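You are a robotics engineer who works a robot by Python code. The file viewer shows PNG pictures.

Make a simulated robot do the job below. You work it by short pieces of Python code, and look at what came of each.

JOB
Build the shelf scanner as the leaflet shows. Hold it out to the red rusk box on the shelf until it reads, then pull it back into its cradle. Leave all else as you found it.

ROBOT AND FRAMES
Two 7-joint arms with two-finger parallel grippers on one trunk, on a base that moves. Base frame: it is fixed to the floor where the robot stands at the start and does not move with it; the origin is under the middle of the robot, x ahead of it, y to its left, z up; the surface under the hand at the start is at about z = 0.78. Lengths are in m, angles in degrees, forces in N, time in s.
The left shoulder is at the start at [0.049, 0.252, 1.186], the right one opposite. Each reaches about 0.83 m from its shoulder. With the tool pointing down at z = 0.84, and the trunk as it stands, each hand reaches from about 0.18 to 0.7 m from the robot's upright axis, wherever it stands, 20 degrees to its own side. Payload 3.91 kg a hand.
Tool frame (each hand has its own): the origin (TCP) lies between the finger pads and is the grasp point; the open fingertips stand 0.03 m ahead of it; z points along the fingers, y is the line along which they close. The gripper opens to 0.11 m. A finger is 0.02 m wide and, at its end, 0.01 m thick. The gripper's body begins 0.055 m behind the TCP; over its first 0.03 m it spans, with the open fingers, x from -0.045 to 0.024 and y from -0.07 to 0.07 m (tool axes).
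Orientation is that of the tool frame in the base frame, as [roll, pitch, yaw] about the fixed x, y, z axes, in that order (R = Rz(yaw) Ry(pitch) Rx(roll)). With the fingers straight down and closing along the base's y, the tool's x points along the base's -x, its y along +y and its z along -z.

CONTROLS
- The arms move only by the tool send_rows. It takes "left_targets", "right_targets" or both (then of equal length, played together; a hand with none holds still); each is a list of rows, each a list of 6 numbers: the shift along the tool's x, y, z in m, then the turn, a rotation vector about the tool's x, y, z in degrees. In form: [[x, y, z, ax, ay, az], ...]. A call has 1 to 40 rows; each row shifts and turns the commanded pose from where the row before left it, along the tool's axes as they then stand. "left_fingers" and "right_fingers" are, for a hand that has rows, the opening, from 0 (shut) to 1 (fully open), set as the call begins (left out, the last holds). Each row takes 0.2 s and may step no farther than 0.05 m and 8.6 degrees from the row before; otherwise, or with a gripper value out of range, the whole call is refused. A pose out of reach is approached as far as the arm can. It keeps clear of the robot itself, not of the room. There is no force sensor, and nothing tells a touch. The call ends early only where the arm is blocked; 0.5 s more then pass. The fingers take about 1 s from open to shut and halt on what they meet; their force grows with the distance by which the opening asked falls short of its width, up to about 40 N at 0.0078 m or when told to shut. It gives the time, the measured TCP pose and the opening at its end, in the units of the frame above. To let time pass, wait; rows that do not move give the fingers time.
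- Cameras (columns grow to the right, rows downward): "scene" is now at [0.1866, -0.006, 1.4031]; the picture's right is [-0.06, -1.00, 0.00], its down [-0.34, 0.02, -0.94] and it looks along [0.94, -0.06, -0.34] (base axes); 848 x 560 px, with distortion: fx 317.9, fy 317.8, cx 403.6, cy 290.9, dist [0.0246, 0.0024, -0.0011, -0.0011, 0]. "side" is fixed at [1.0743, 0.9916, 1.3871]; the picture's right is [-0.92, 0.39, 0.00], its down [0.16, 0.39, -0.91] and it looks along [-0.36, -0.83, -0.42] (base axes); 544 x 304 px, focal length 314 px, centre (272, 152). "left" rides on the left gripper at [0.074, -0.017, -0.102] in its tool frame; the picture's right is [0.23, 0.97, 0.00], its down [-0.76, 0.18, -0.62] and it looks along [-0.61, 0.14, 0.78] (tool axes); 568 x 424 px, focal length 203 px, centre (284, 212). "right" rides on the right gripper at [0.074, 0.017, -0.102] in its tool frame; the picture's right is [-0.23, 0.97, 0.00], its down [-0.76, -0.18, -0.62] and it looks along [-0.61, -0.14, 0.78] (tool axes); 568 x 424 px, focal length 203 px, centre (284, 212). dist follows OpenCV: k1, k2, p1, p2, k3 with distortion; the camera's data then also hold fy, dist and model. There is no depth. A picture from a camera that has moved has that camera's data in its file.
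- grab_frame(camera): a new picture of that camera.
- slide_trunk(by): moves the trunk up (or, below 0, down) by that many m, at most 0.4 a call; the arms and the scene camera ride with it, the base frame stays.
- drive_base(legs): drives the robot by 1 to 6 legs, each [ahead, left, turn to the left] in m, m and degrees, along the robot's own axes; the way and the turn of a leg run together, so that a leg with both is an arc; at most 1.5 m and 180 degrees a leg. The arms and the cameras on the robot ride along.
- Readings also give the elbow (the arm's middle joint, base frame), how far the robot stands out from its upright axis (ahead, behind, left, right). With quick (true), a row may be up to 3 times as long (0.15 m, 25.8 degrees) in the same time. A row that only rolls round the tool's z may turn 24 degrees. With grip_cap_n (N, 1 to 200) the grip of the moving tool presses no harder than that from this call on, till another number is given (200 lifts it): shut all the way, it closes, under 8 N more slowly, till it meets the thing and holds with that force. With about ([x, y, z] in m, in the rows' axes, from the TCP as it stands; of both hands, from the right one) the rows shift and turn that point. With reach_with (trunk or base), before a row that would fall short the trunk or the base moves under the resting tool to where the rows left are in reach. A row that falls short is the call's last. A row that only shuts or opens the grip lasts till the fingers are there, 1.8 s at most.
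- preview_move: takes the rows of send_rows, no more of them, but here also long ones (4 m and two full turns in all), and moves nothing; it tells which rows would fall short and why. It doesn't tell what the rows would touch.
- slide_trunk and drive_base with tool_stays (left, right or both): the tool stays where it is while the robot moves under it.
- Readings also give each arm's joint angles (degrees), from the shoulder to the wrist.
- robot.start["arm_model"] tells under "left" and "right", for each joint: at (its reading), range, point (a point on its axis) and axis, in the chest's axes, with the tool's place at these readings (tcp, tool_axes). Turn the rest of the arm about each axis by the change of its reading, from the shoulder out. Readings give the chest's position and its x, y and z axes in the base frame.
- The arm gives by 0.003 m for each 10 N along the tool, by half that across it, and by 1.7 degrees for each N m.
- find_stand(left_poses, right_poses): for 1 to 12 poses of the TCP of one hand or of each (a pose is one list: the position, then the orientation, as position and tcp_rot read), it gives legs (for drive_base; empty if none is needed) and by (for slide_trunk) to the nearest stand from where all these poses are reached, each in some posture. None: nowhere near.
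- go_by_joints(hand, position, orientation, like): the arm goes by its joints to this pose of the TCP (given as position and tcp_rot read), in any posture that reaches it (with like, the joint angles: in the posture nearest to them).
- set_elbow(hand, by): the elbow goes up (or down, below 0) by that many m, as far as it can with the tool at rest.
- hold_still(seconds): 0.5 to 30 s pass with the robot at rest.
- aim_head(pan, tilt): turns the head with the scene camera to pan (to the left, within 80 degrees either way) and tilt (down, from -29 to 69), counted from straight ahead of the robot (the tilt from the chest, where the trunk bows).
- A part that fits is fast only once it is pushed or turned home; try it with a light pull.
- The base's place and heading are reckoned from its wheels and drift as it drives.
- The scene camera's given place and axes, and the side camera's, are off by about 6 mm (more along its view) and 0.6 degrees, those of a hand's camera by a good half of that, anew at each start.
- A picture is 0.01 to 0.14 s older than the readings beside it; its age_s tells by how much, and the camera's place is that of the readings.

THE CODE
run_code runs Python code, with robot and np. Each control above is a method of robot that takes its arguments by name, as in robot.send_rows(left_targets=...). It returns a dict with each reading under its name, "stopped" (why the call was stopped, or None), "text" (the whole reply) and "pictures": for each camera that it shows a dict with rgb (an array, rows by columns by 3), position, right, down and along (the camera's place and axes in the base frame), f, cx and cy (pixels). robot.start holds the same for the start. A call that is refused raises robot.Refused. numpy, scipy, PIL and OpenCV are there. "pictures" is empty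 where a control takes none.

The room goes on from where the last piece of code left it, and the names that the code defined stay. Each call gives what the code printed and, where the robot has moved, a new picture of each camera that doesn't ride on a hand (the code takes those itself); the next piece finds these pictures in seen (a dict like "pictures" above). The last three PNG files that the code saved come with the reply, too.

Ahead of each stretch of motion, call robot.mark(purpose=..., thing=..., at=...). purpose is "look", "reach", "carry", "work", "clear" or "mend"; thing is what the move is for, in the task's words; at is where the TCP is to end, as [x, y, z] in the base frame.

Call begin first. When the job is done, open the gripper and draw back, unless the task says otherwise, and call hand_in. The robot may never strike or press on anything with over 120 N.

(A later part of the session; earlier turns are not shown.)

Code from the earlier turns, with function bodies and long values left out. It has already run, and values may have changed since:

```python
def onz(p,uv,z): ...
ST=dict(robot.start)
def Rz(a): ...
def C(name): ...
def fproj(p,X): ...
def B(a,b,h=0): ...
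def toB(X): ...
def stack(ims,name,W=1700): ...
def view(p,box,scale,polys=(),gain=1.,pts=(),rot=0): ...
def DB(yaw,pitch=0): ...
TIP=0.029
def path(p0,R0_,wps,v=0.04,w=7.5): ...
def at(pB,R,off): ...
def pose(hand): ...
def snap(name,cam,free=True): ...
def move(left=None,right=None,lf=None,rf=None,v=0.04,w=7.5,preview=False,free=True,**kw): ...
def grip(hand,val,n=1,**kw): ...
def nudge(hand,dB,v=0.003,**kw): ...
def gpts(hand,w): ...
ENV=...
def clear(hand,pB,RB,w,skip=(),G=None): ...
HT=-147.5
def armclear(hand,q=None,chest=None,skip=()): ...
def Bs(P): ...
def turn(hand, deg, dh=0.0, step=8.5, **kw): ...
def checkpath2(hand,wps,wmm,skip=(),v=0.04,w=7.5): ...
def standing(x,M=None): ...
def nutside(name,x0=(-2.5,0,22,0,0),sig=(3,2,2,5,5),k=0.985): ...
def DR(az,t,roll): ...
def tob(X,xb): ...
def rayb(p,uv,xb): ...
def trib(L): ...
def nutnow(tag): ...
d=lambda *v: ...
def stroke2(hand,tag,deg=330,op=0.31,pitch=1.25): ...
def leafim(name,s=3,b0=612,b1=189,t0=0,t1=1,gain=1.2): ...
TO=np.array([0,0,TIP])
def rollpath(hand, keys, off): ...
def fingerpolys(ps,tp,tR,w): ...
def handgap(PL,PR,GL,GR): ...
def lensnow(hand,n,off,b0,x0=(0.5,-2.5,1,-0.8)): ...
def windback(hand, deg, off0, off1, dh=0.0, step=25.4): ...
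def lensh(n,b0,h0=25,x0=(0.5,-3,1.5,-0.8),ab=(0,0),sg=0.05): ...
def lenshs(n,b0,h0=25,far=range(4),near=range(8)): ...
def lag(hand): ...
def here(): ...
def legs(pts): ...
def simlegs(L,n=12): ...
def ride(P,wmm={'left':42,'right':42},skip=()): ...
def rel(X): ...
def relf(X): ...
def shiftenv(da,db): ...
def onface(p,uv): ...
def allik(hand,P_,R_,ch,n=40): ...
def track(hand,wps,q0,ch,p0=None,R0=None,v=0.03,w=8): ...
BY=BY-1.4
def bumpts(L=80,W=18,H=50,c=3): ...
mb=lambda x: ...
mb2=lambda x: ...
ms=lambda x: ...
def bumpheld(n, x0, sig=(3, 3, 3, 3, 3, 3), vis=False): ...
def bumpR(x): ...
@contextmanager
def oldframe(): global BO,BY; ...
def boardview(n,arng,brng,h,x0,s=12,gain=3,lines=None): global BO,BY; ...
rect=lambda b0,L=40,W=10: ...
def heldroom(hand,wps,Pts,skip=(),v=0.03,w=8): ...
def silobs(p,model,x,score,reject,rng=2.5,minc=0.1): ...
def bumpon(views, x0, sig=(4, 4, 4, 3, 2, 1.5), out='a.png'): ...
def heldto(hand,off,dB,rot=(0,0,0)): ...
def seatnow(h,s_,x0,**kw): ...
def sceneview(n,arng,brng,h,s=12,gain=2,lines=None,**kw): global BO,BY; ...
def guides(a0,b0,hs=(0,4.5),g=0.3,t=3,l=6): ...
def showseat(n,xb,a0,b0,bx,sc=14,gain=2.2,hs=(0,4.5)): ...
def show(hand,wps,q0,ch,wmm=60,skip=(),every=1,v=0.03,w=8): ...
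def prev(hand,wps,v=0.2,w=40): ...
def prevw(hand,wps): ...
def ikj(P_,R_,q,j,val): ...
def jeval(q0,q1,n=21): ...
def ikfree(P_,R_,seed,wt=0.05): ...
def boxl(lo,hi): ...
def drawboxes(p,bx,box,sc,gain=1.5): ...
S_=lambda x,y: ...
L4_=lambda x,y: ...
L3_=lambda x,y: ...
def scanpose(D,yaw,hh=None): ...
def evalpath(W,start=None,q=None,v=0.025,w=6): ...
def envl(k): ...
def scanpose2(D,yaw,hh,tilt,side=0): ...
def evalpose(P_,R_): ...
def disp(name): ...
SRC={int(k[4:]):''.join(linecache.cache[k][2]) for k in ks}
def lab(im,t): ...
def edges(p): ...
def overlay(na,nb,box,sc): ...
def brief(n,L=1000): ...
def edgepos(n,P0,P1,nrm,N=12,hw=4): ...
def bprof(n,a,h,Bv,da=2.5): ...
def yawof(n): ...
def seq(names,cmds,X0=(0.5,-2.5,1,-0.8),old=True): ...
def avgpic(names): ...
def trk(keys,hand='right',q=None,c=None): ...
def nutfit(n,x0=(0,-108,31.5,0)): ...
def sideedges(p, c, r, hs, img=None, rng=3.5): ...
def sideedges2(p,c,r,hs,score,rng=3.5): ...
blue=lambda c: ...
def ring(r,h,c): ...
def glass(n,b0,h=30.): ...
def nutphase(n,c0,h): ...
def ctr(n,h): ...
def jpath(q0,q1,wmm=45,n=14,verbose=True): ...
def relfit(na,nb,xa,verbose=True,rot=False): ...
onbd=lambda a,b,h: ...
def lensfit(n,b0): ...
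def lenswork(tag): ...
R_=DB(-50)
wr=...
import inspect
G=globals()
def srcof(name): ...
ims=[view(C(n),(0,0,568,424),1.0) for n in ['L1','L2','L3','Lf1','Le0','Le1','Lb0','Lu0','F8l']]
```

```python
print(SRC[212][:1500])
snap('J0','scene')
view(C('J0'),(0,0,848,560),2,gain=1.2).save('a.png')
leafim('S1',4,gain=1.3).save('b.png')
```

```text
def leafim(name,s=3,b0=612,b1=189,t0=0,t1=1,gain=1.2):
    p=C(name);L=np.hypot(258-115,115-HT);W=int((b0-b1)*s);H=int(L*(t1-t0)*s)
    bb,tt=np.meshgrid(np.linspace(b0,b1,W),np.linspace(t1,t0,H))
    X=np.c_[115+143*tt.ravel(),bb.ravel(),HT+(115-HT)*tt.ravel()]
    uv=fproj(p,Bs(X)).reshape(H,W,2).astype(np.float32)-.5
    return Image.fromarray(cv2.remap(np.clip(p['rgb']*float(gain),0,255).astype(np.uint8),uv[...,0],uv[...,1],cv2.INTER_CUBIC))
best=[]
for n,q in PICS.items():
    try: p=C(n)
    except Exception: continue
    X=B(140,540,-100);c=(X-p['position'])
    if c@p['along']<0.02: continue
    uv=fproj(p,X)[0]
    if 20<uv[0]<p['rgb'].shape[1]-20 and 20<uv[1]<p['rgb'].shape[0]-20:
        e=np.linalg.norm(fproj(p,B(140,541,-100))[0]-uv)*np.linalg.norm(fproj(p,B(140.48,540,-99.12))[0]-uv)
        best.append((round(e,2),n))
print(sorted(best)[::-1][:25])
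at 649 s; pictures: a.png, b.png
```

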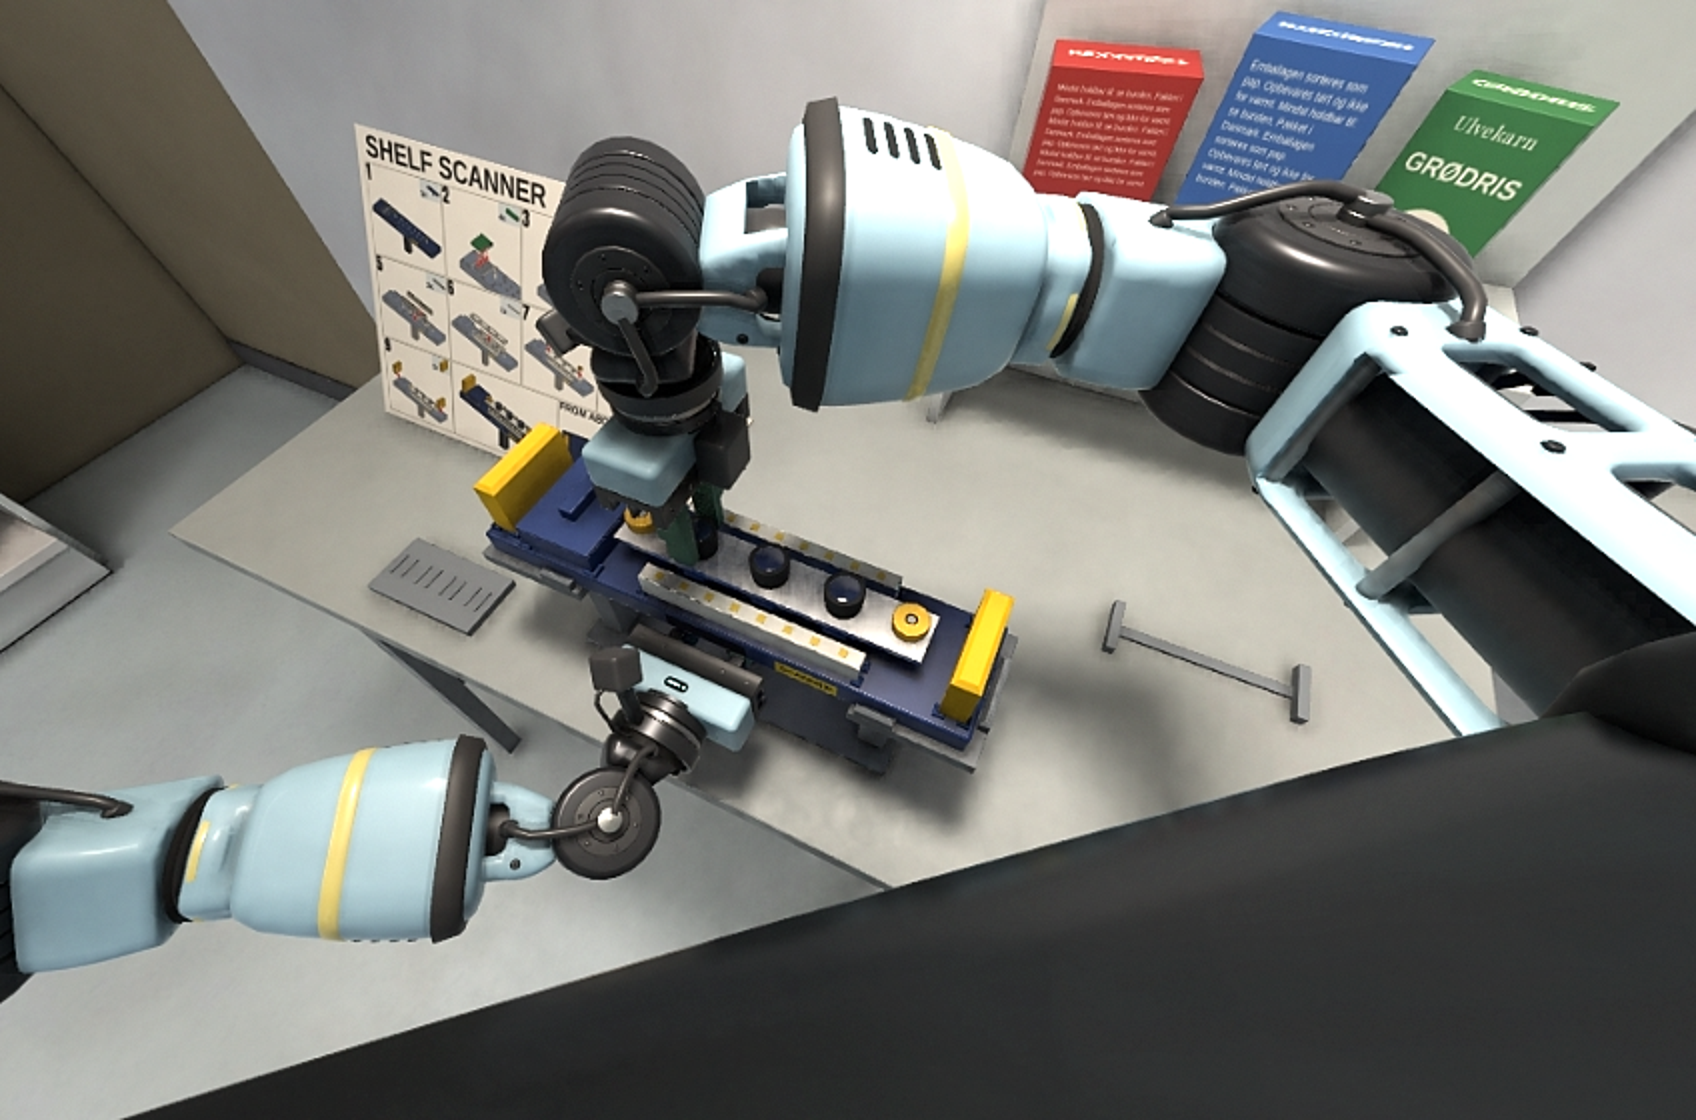

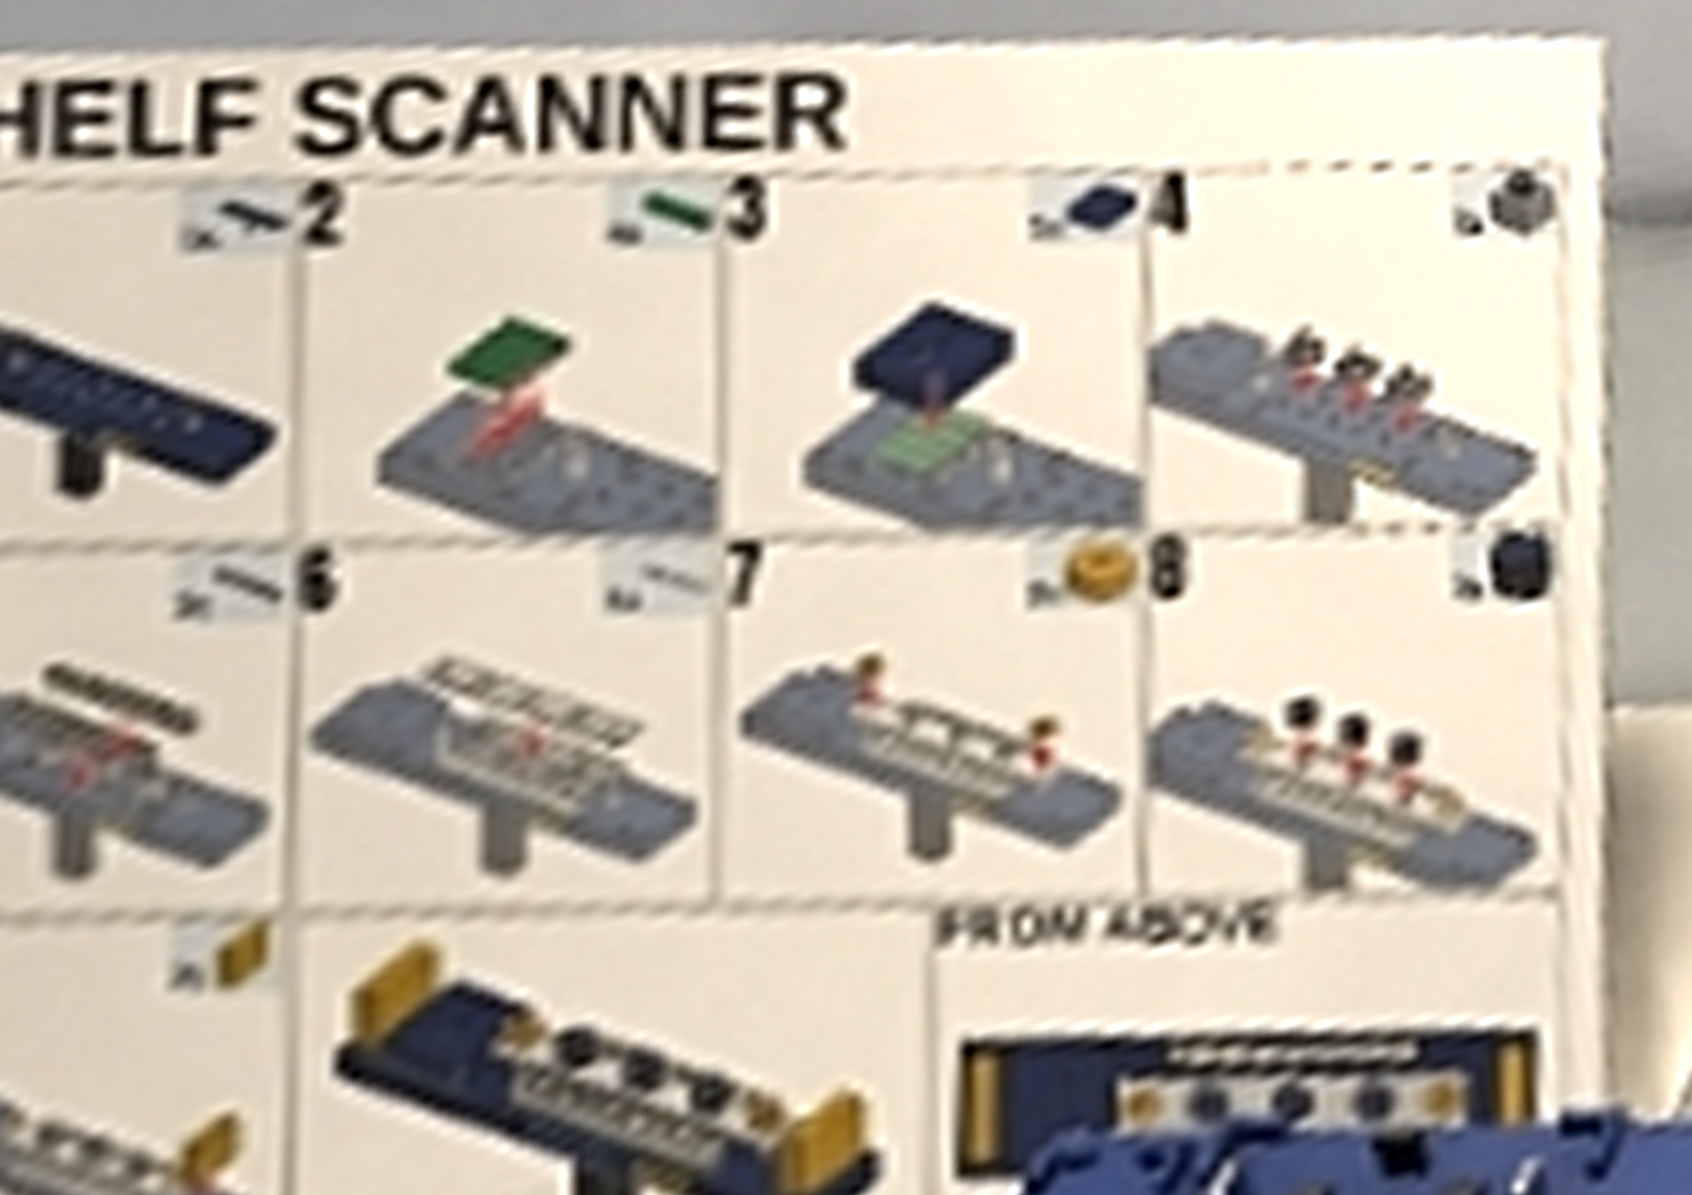

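```python
for k in ['checkpath2','evalpath','trk','track','show','silfit','edgepos','lensfit','boardloc2','handgap','armclear','drawboxes','ortho_im','rollpath','path']:
    r=srcof(k)
    if r: print('#',r[0]); print(r[1][:1800])
for k,(c,hf,R) in ENV.items(): print(k,np.round(np.array(c)-hf),np.round(np.array(c)+hf))
ks=sorted(SRC)
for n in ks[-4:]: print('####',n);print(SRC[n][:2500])
```

```text
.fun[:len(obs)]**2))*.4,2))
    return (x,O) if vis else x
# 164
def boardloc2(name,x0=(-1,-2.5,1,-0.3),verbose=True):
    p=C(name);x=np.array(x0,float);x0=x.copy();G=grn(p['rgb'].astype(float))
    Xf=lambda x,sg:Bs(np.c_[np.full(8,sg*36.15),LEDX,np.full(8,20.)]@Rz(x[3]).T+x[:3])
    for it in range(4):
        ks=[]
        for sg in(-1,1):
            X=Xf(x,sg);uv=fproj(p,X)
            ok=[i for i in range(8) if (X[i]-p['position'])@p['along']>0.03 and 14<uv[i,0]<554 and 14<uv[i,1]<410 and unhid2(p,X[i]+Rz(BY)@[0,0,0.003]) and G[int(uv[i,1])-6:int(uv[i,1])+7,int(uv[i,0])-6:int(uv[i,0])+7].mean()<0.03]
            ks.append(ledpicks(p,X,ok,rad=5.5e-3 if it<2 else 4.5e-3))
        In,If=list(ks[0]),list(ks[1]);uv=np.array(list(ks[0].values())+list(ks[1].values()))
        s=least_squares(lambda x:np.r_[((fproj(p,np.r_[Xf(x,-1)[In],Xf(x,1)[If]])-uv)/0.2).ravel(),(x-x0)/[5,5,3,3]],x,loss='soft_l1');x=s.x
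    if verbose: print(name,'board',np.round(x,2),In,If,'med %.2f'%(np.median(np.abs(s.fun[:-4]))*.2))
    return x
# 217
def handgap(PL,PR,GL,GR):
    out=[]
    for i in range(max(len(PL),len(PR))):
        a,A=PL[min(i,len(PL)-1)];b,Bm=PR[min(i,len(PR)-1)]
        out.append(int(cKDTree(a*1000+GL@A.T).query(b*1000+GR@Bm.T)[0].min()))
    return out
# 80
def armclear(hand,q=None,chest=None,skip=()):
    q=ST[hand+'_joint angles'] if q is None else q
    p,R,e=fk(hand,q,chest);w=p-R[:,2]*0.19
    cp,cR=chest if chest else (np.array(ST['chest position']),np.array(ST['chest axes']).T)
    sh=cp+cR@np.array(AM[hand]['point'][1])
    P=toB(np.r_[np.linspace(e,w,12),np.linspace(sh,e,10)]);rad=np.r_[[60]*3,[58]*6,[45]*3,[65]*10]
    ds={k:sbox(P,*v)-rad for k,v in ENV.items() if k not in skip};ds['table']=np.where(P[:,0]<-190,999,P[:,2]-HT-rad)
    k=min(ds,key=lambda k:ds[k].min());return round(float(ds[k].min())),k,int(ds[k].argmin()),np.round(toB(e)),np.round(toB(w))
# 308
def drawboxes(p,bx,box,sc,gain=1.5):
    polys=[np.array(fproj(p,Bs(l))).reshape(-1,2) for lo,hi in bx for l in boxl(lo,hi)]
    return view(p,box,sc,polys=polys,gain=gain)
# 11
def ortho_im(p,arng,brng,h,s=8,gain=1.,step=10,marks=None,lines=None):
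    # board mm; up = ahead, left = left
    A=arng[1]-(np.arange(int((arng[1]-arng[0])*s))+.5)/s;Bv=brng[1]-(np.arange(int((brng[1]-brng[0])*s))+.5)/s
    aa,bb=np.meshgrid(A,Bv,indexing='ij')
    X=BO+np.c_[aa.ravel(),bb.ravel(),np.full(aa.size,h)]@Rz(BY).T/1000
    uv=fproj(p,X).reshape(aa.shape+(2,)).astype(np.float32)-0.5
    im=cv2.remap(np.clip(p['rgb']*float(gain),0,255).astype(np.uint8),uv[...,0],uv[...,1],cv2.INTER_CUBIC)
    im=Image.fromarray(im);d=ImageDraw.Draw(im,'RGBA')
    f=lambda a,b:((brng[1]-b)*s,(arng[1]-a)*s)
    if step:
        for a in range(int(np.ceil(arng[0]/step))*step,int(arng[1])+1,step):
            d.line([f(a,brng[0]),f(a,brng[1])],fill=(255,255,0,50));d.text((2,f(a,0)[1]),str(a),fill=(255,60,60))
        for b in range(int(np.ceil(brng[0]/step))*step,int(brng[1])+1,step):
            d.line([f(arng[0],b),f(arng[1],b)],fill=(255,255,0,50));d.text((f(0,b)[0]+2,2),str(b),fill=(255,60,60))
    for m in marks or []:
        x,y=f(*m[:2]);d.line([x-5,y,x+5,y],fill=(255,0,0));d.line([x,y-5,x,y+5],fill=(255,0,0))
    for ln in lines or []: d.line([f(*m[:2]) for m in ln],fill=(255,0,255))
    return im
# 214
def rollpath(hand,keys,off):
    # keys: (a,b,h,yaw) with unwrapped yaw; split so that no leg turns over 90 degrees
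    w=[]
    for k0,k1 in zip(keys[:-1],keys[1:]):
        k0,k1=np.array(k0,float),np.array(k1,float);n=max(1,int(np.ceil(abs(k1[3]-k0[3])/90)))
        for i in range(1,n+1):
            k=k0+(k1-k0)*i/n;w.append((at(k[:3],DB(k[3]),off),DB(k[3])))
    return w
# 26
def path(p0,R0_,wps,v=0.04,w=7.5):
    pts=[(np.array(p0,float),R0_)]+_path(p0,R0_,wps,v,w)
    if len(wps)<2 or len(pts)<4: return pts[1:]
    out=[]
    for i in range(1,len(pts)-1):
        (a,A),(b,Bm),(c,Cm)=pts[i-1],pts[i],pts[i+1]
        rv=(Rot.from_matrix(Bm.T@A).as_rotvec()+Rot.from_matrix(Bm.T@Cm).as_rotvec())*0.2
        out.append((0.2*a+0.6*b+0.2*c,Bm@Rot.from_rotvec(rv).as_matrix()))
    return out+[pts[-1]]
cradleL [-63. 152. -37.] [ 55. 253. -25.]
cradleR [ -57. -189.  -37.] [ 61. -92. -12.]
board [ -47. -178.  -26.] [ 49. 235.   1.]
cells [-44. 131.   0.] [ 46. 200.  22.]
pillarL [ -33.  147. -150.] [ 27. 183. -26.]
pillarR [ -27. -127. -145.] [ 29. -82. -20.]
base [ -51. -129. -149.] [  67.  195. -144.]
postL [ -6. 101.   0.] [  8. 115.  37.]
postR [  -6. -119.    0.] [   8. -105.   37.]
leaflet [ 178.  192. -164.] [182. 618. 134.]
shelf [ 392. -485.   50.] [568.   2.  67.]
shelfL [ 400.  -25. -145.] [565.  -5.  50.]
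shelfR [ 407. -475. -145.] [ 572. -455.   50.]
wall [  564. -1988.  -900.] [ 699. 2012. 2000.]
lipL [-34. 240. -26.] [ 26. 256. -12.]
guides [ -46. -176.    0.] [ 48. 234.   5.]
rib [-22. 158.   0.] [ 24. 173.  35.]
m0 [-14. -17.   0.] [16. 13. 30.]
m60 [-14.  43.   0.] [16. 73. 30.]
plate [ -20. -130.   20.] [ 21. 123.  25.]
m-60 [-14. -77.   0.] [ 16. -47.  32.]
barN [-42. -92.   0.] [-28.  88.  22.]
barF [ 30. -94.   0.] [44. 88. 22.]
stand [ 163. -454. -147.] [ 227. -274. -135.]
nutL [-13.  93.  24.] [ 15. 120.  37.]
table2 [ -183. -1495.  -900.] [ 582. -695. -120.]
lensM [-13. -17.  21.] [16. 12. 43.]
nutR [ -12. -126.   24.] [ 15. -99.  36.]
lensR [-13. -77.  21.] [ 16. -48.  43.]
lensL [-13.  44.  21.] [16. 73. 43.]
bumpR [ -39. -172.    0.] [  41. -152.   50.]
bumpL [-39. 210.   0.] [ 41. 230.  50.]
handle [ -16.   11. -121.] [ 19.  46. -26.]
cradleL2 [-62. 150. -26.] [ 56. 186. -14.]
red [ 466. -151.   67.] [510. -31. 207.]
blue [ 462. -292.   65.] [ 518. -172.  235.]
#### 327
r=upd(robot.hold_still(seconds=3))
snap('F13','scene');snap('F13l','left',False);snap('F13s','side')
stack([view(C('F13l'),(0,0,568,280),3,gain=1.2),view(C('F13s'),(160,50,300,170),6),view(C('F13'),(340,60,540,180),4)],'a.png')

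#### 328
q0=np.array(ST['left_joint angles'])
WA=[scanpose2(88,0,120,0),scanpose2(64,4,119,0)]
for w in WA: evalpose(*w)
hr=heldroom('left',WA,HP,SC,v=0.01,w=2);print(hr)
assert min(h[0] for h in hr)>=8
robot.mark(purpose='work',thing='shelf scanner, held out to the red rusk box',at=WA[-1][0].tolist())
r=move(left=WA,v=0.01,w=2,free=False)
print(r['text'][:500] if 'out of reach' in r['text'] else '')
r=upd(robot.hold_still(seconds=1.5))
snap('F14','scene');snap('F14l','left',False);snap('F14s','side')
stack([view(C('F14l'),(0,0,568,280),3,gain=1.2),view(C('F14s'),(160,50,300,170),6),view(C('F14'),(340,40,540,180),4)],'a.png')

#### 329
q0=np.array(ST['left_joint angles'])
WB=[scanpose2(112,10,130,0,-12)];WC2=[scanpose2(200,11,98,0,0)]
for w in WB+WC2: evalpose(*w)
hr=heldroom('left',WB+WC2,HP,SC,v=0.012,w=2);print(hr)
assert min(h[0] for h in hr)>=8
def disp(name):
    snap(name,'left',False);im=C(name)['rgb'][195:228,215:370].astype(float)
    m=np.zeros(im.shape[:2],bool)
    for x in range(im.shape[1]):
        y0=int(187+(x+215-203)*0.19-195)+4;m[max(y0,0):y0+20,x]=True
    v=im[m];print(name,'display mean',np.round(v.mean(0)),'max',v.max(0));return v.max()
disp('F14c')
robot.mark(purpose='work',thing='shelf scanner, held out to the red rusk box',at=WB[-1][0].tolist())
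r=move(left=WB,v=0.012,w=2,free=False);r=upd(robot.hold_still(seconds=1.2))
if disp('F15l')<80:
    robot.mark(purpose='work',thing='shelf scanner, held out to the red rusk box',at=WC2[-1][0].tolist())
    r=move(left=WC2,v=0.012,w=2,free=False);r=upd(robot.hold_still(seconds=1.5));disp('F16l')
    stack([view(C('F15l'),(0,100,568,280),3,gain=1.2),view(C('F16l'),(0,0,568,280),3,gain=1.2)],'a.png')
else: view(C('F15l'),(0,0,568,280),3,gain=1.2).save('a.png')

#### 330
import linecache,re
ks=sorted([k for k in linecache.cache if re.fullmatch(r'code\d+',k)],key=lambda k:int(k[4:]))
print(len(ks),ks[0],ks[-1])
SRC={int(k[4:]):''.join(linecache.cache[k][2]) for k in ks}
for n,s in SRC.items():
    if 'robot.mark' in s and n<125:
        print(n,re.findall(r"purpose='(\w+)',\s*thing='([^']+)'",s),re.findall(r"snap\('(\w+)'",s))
at 649 s; pictures: none, as the robot has not moved
```

```python
import linecache,re
ks=sorted([k for k in linecache.cache if re.fullmatch(r'code\d+',k)],key=lambda k:int(k[4:]))
for k in ks: SRC[int(k[4:])]=''.join(linecache.cache[k][2])
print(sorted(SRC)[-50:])
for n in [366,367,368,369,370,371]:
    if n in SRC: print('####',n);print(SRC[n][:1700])
for k in ['checkpath2','evalpath','trk','show']:
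    r=srcof(k)
    if r: print('#',r[0]); print(r[1][:1200])
ims=[view(C(n),(100,40,460,280),2.3,gain=1.4) for n in ['Lw1','Ld0','Ld2','Ld3','Ld4','Ld6']]
stack(ims,'a.png',1720)
```

```text
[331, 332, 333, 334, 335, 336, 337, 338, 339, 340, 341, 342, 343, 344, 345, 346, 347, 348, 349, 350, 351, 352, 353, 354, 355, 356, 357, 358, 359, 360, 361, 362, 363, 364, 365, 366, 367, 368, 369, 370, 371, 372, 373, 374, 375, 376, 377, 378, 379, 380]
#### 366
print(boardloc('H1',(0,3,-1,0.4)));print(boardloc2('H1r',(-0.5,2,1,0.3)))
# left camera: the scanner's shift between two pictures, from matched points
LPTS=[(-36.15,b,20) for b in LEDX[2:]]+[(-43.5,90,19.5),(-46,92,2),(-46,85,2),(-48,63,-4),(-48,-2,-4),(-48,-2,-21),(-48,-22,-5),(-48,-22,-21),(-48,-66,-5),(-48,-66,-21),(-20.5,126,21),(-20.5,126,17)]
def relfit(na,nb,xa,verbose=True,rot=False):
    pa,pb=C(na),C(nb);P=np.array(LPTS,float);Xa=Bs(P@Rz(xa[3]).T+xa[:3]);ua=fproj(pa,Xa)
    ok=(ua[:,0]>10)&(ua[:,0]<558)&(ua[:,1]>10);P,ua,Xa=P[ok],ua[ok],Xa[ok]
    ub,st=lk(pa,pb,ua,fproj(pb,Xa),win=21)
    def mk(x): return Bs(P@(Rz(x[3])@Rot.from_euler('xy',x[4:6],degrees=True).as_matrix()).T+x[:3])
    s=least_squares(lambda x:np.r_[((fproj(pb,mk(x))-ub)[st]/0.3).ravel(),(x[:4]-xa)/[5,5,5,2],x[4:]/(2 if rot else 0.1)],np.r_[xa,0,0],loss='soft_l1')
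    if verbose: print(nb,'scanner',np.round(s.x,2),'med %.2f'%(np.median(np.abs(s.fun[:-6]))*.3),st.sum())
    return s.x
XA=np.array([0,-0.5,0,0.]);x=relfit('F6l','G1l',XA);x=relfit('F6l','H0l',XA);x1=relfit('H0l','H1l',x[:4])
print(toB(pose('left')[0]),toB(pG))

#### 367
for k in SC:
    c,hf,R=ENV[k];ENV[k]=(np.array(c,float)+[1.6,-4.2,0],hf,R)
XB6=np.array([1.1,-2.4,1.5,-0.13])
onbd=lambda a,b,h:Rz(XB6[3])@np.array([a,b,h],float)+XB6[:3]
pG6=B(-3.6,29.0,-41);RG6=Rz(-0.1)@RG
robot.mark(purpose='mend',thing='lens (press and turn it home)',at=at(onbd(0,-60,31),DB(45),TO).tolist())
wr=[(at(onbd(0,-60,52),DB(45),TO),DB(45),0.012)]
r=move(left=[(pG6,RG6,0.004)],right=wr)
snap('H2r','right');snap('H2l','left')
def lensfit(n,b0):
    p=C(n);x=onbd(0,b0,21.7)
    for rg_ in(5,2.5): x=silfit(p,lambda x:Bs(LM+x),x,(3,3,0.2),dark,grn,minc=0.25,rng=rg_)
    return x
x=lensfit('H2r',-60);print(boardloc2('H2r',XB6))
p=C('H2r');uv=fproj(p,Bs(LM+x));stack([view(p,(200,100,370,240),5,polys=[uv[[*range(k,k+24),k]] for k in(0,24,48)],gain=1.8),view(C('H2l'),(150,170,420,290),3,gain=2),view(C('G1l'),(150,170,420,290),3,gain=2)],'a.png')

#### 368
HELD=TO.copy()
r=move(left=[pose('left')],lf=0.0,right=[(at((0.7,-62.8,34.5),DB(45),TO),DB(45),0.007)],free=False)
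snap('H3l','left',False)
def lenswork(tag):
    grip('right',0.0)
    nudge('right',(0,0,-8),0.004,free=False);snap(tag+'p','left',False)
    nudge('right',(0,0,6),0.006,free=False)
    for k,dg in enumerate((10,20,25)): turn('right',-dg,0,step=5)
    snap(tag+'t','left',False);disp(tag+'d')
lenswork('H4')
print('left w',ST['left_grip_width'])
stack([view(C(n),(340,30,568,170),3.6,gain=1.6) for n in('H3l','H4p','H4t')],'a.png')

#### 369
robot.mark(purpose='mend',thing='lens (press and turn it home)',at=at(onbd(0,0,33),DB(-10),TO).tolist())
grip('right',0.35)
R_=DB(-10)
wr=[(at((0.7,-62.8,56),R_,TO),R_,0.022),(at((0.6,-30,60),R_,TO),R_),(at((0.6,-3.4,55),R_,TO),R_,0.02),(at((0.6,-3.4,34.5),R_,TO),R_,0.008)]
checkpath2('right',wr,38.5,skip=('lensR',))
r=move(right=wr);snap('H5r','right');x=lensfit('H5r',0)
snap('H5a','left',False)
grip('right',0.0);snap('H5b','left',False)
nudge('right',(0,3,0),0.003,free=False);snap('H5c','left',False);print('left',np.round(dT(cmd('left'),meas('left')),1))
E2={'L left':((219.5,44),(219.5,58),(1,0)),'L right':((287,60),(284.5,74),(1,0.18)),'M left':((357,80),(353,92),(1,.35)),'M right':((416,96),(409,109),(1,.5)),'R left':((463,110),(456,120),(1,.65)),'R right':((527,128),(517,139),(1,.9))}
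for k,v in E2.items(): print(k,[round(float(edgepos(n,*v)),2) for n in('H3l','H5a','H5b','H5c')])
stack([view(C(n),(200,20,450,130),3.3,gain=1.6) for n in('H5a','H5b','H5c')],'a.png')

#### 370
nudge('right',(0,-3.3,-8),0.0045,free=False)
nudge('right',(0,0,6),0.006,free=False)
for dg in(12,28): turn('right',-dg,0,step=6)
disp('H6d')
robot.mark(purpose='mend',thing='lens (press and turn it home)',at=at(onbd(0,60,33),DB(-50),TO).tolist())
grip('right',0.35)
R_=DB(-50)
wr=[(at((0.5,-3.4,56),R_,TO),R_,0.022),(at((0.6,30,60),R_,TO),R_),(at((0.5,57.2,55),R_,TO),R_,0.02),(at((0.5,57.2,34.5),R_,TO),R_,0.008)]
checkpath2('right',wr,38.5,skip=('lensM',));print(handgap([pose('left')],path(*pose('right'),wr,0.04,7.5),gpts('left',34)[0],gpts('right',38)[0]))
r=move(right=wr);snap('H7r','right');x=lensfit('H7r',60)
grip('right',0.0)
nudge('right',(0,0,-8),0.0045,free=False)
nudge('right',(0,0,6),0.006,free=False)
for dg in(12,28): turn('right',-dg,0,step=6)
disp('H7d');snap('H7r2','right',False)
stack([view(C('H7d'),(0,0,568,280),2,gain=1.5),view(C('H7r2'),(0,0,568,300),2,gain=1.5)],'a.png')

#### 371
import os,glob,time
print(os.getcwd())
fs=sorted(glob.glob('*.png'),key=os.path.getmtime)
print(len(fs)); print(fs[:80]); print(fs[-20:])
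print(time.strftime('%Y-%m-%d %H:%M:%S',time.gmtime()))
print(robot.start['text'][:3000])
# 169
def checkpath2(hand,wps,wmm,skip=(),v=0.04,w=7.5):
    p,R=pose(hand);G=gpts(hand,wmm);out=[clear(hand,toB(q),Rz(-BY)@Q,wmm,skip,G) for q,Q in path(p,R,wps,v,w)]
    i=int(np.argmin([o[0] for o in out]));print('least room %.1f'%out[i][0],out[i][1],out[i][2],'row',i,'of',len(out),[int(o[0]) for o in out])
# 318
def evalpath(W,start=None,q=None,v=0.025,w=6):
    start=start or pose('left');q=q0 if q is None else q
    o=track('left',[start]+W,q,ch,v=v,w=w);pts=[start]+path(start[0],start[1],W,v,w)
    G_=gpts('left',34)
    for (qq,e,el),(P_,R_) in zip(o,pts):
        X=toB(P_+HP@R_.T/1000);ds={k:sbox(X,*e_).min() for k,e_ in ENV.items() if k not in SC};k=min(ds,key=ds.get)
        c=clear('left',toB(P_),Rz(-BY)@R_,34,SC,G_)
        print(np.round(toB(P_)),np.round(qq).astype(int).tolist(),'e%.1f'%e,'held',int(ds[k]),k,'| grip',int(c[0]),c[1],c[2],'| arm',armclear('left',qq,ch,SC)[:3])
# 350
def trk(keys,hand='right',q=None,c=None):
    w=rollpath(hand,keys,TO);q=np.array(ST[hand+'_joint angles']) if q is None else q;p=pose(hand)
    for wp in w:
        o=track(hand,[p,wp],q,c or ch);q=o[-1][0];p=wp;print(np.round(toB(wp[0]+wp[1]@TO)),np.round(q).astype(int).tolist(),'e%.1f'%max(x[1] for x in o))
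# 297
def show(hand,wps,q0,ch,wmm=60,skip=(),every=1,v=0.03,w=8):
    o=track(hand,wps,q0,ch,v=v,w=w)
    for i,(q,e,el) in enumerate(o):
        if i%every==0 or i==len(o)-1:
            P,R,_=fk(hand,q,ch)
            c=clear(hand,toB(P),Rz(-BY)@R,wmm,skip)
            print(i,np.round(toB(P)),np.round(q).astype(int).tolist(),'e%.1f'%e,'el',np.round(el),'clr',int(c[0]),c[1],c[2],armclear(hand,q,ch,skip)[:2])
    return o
at 649 s; pictures: a.png
```

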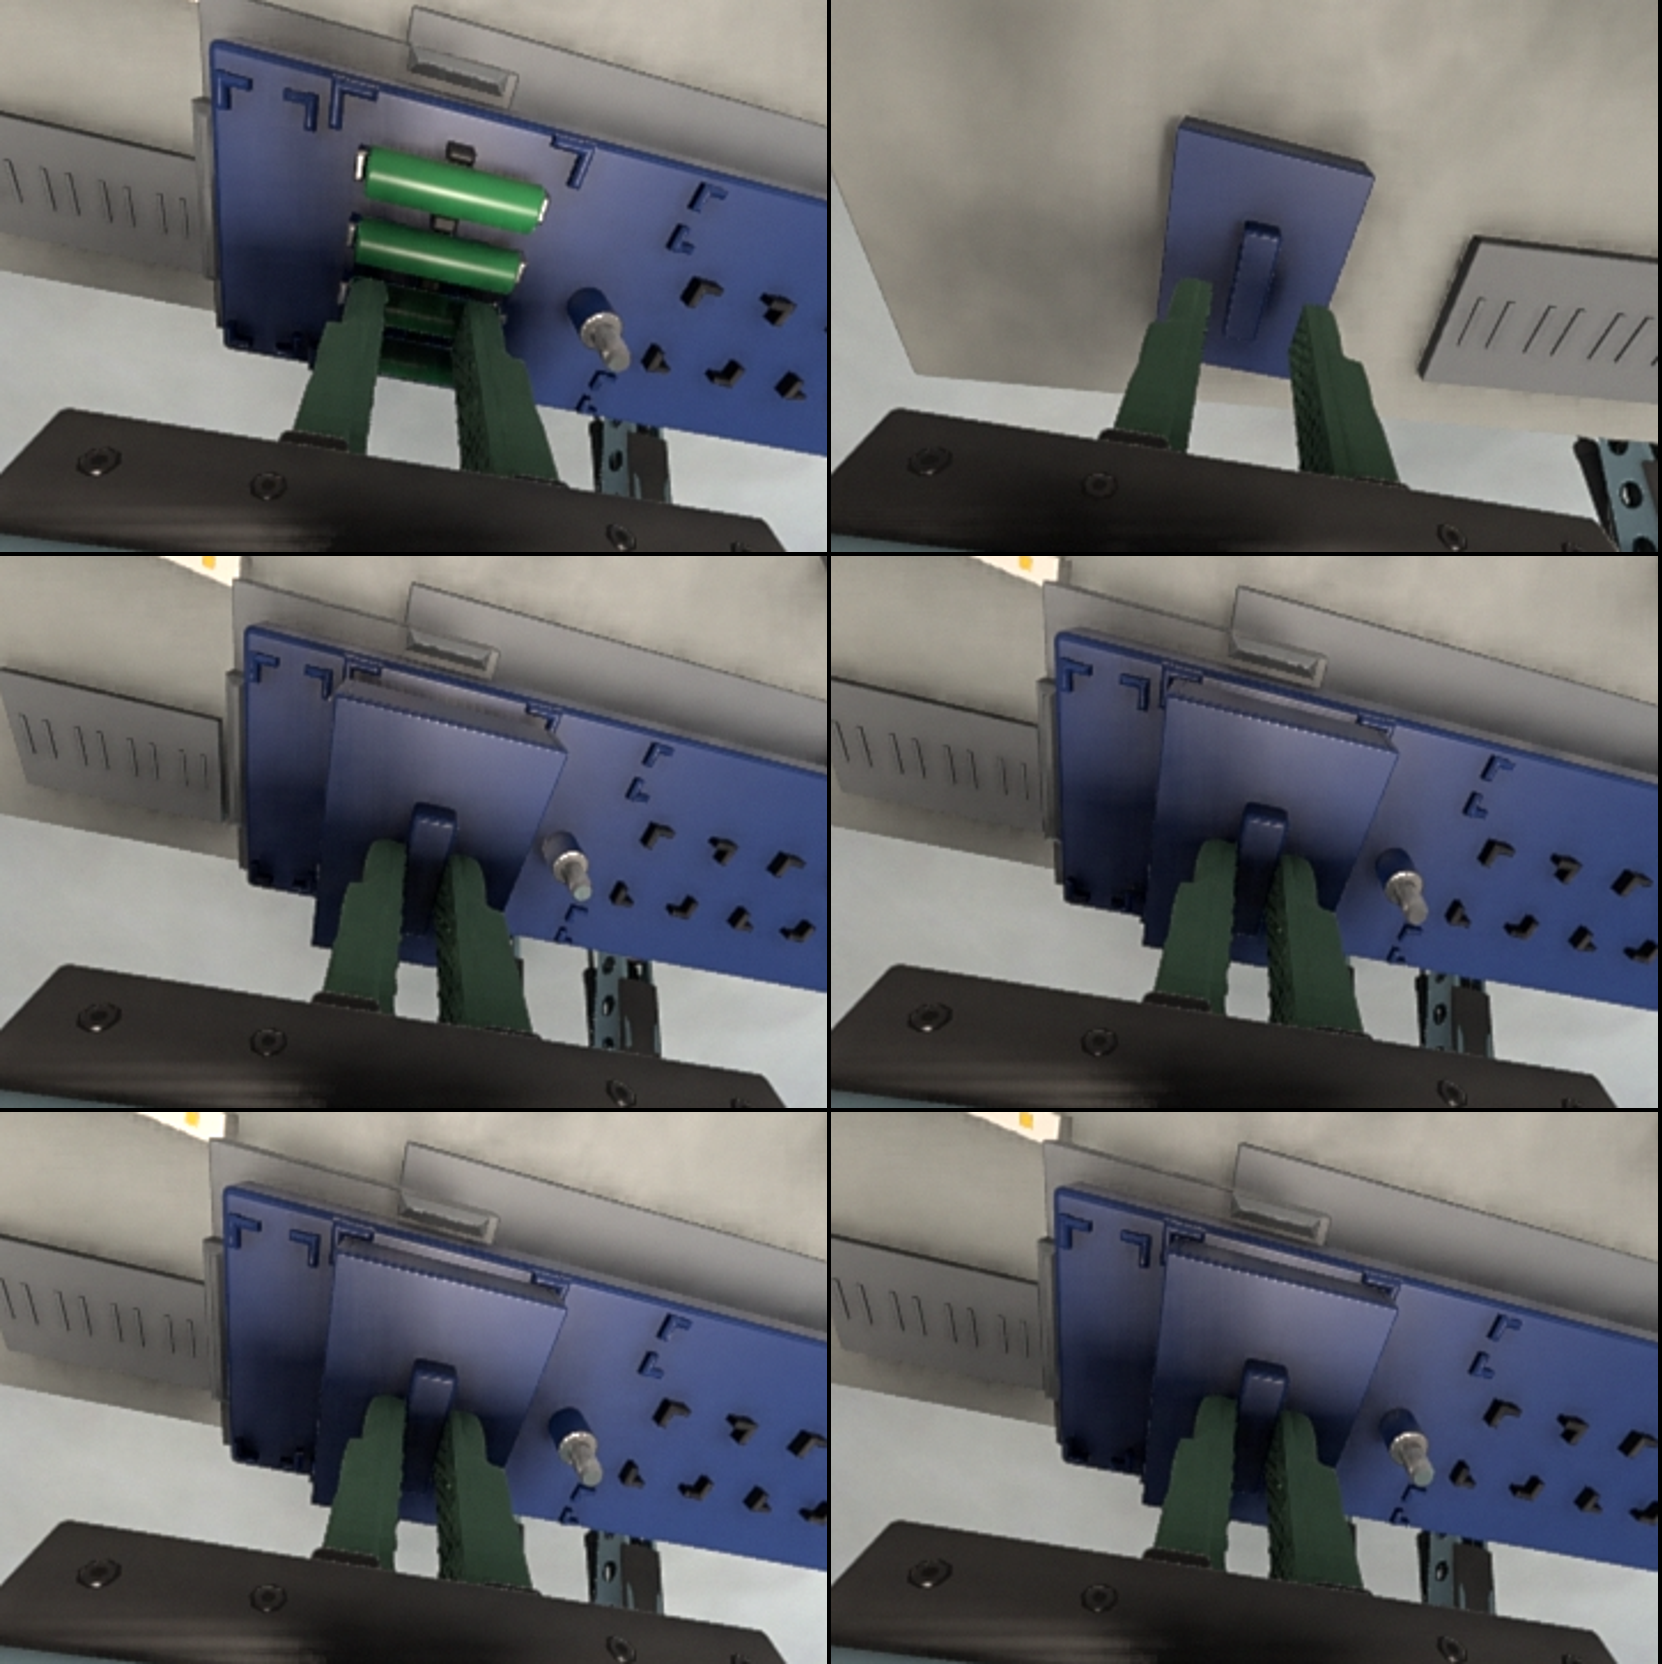

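```python
ch=(np.array(ST['chest position']),np.array(ST['chest axes']).T);q0=np.array(ST['right_joint angles'])
print(TO,TIP,onbd(0,167.7,27))
lp=onbd(0,167.7,0)
keys=[(0.7,57.2,56,-90),(1,110,66,-45),(lp[0],lp[1],58,0),(lp[0],lp[1],40,0)]
wr=[(at(k[:3],DB(k[3]),TO),DB(k[3])) for k in keys]
checkpath2('right',wr,38.5,skip=('lensL',))
trk([(0.7,57.2,32.4,-90)]+keys)
print(handgap([pose('left')],path(*pose('right'),wr,0.04,7.5),gpts('left',34)[0],gpts('right',38)[0]))
for tgt in [(150,60,-122,0),(170,80,-122,0),(130,90,-122,-90),(140,90,-122,-60),(150,80,-122,-180),(125,100,-122,-180),(130,100,-122,-110)]:
    R=DB(tgt[3]);P=at(tgt[:3],R,TO)
    ks_=[(lp[0],lp[1],40,0),(lp[0],lp[1],80,0),(tgt[0],tgt[1],70,tgt[3]),tgt]
    w=rollpath('right',ks_,TO);q=q0;p=pose('right')
    for wp in wr+w:
        o=track('right',[p,wp],q,ch);q=o[-1][0];p=wp
    print(tgt,np.round(q).astype(int).tolist(),'e%.1f'%max(x[1] for x in o),clear('right',toB(P),Rz(-BY)@R,28,(),gpts('right',28)),armclear('right',q,ch)[:3])
p=C('J0');print(np.round(toB(onz(p,[(235,287),(257,291),(208,269),(184,293)],B(0,0,HT+4)[2]))))
view(p,(200,190,400,340),7,gain=1.4).save('a.png')
```

```text
[0.    0.    0.029] 0.029 [  1.4805 165.2996  28.5   ]
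least room 12.4 rib tip row 13 of 14 [20, 24, 21, 22, 24, 26, 27, 26, 25, 23, 22, 22, 17, 12]
[ 1. 57. 56.] [110, 15, -86, 93, -91, 94, 27] e0.0
[  1. 110.  66.] [117, 6, -93, 78, -85, 89, -24] e0.0
[  1. 165.  58.] [117, -5, -95, 59, -82, 88, -77] e0.0
[  1. 165.  40.] [115, -5, -97, 59, -83, 86, -77] e0.0
[66, 68, 68, 70, 72, 76, 79, 83, 88, 92, 95, 98, 99, 90]
(150, 60, -122, 0) [102, 14, -105, 61, -89, 71, -93] e0.0 (np.float64(2.199133067465006), 'barF', np.str_('cam')) (81, 'barF', 8)
(170, 80, -122, 0) [101, 9, -104, 48, -87, 72, -100] e0.0 (np.float64(22.217180120237966), 'barF', np.str_('cam')) (79, 'bumpR', 2)
(130, 90, -122, -90) [103, 8, -107, 55, -87, 70, -3] e0.0 (np.float64(23.900000000000006), 'board', np.str_('body')) (69, 'barF', 8)
(140, 90, -122, -60) [102, 8, -106, 53, -87, 71, -35] e0.0 (np.float64(29.536551984286973), 'board', np.str_('body')) (72, 'barF', 8)
(150, 80, -122, -180) [103, 9, -108, 54, -85, 70, 84] e0.0 (np.float64(54.50000000000003), 'table', np.str_('finger')) (79, 'barF', 8)
(125, 100, -122, -180) [103, 5, -108, 52, -85, 70, 87] e0.0 (np.float64(30.89999999999999), 'board', np.str_('motor')) (66, 'barF', 8)
(130, 100, -122, -110) [103, 5, -107, 51, -86, 70, 16] e0.0 (np.float64(12.52192237745323), 'leaflet', np.str_('cam')) (67, 'barF', 8)
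[[ -36.  342. -143.]
 [ -24.  294. -143.]
 [ -23.  426. -143.]
 [ -92.  424. -143.]]
at 649 s; pictures: a.png
```

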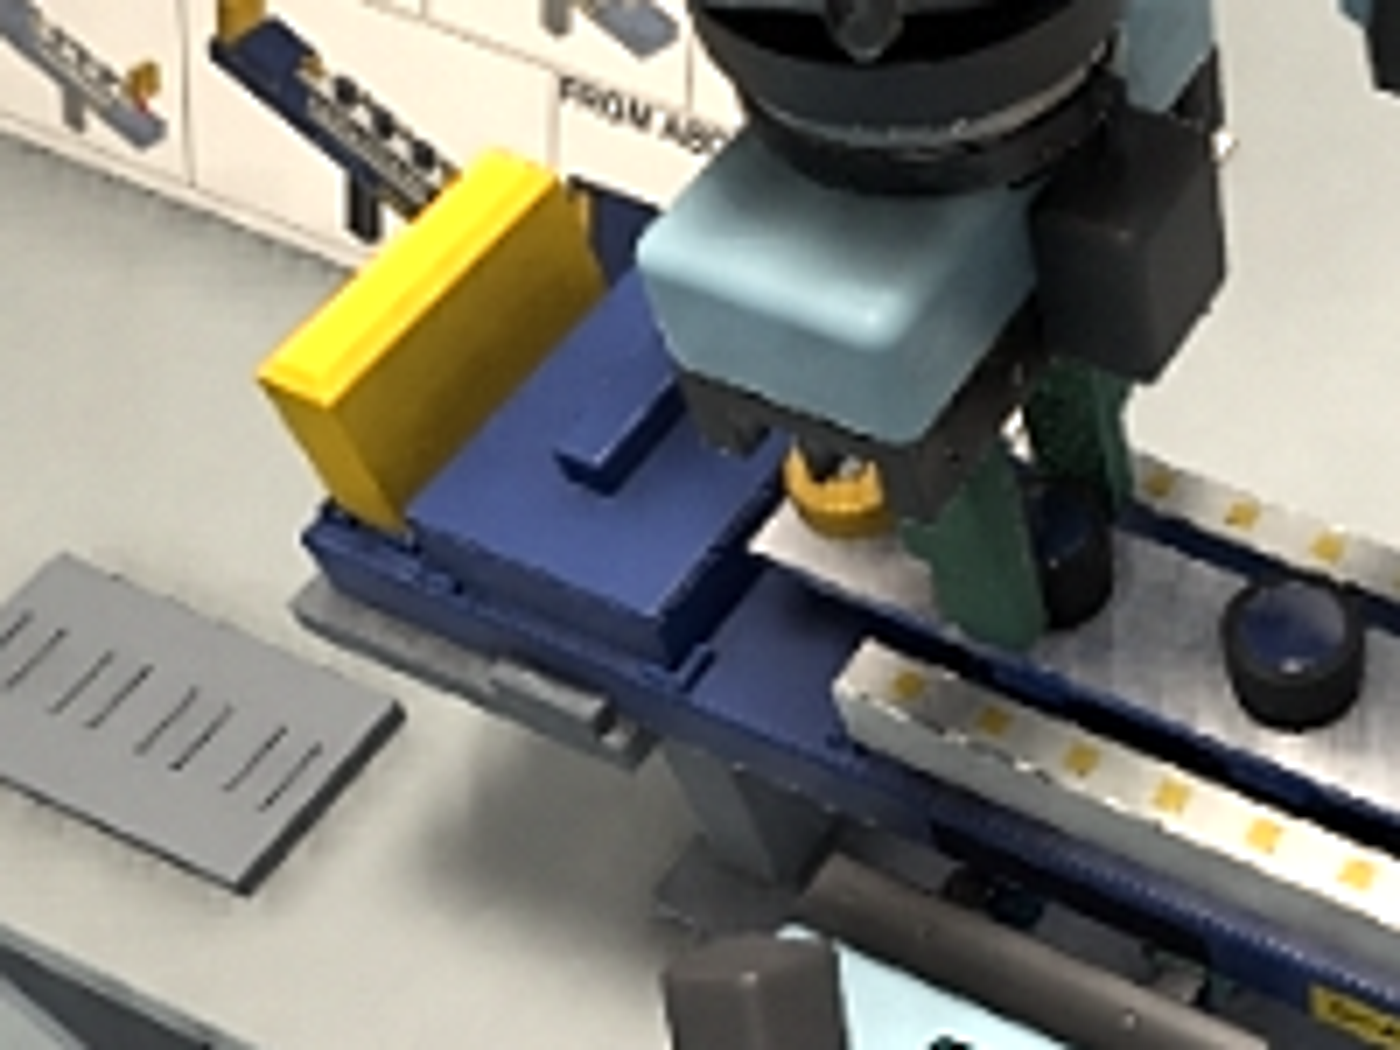

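```python
robot.mark(purpose='mend',thing='battery lid (take it off to check the cells)',at=at(onbd(0,167.7,26),DB(0),TO).tolist())
grip('right',0.35)
wr=[(at((0.7,57.2,56),DB(-90),TO),DB(-90),0.022),(at((1,110,66),DB(-45),TO),DB(-45)),(at((lp[0],lp[1],60),DB(0),TO),DB(0)),(at((lp[0],lp[1],42),DB(0),TO),DB(0),0.015)]
r=move(right=wr,w=11)
snap('J1r','right');snap('J1','scene')
p=C('J1r')
def obox(lo,hi): return [np.array(fproj(p,Bs(np.array([onbd(*x) for x in l])))).reshape(-1,2) for l in boxl(np.array(lo,float),np.array(hi,float))]
view(p,(100,20,480,280),4.4,gain=1.6,polys=obox((-44.5,134,0),(44.5,201.5,21))+obox((-22.5,162.7,21),(22.5,172.7,33))).save('a.png')
```

```text
t=649.6 right grip w=38.2 meas-cmd [ 1.4  0.3 -1.5  0.1 -0.1 -0.1] None
Traceback (most recent call last):
  File "code382", line 4, in <module>
    r=move(right=wr,w=11)
  File "code28", line 47, in move
    r=upd(robot.send_rows(**args,**kw))
          ~~~~~~~~~~~~~~~^^^^^^^^^^^^^
Refused: row 4 steps farther than a row can; nothing moved
at 650 s; pictures: scene, side
```

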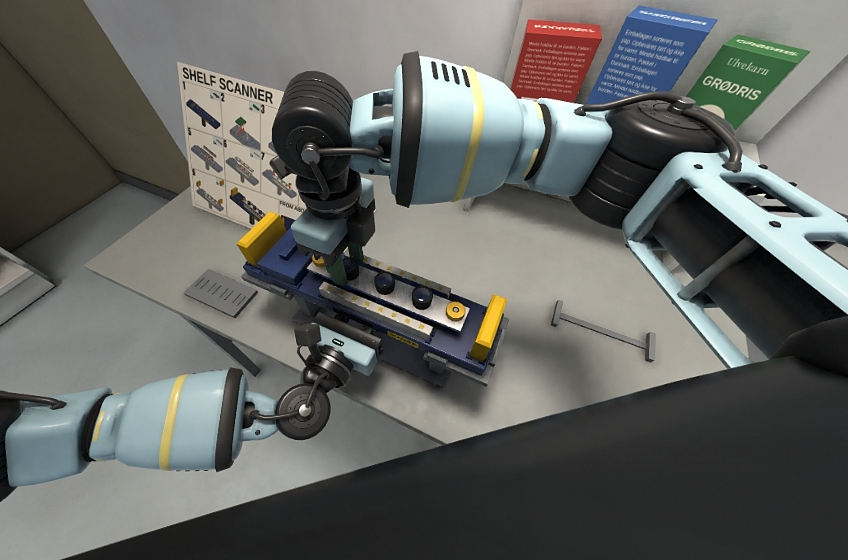

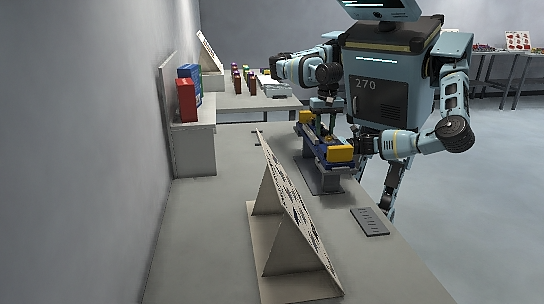

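```python
r=move(right=wr,w=8.2)
snap('J1r','right');snap('J1','scene')
p=C('J1r')
def obox(lo,hi): return [np.array(fproj(p,Bs(np.array([onbd(*x) for x in l])))).reshape(-1,2) for l in boxl(np.array(lo,float),np.array(hi,float))]
view(p,(100,20,480,280),4.4,gain=1.6,polys=obox((-44.5,134,0),(44.5,201.5,21))+obox((-22.5,162.7,21),(22.5,172.7,33))).save('a.png')
```

```text
t=653.2 right tip [  1.7 165.2  41.7] [-0.1  0.   0. ] meas-cmd [ 1.1 -0.3 -0.7 -0.4  0.2  0.1] w=38.2 q [109, -5, -85, 58, -94, 93, -78]
at 653 s; pictures: scene, side, a.png
```

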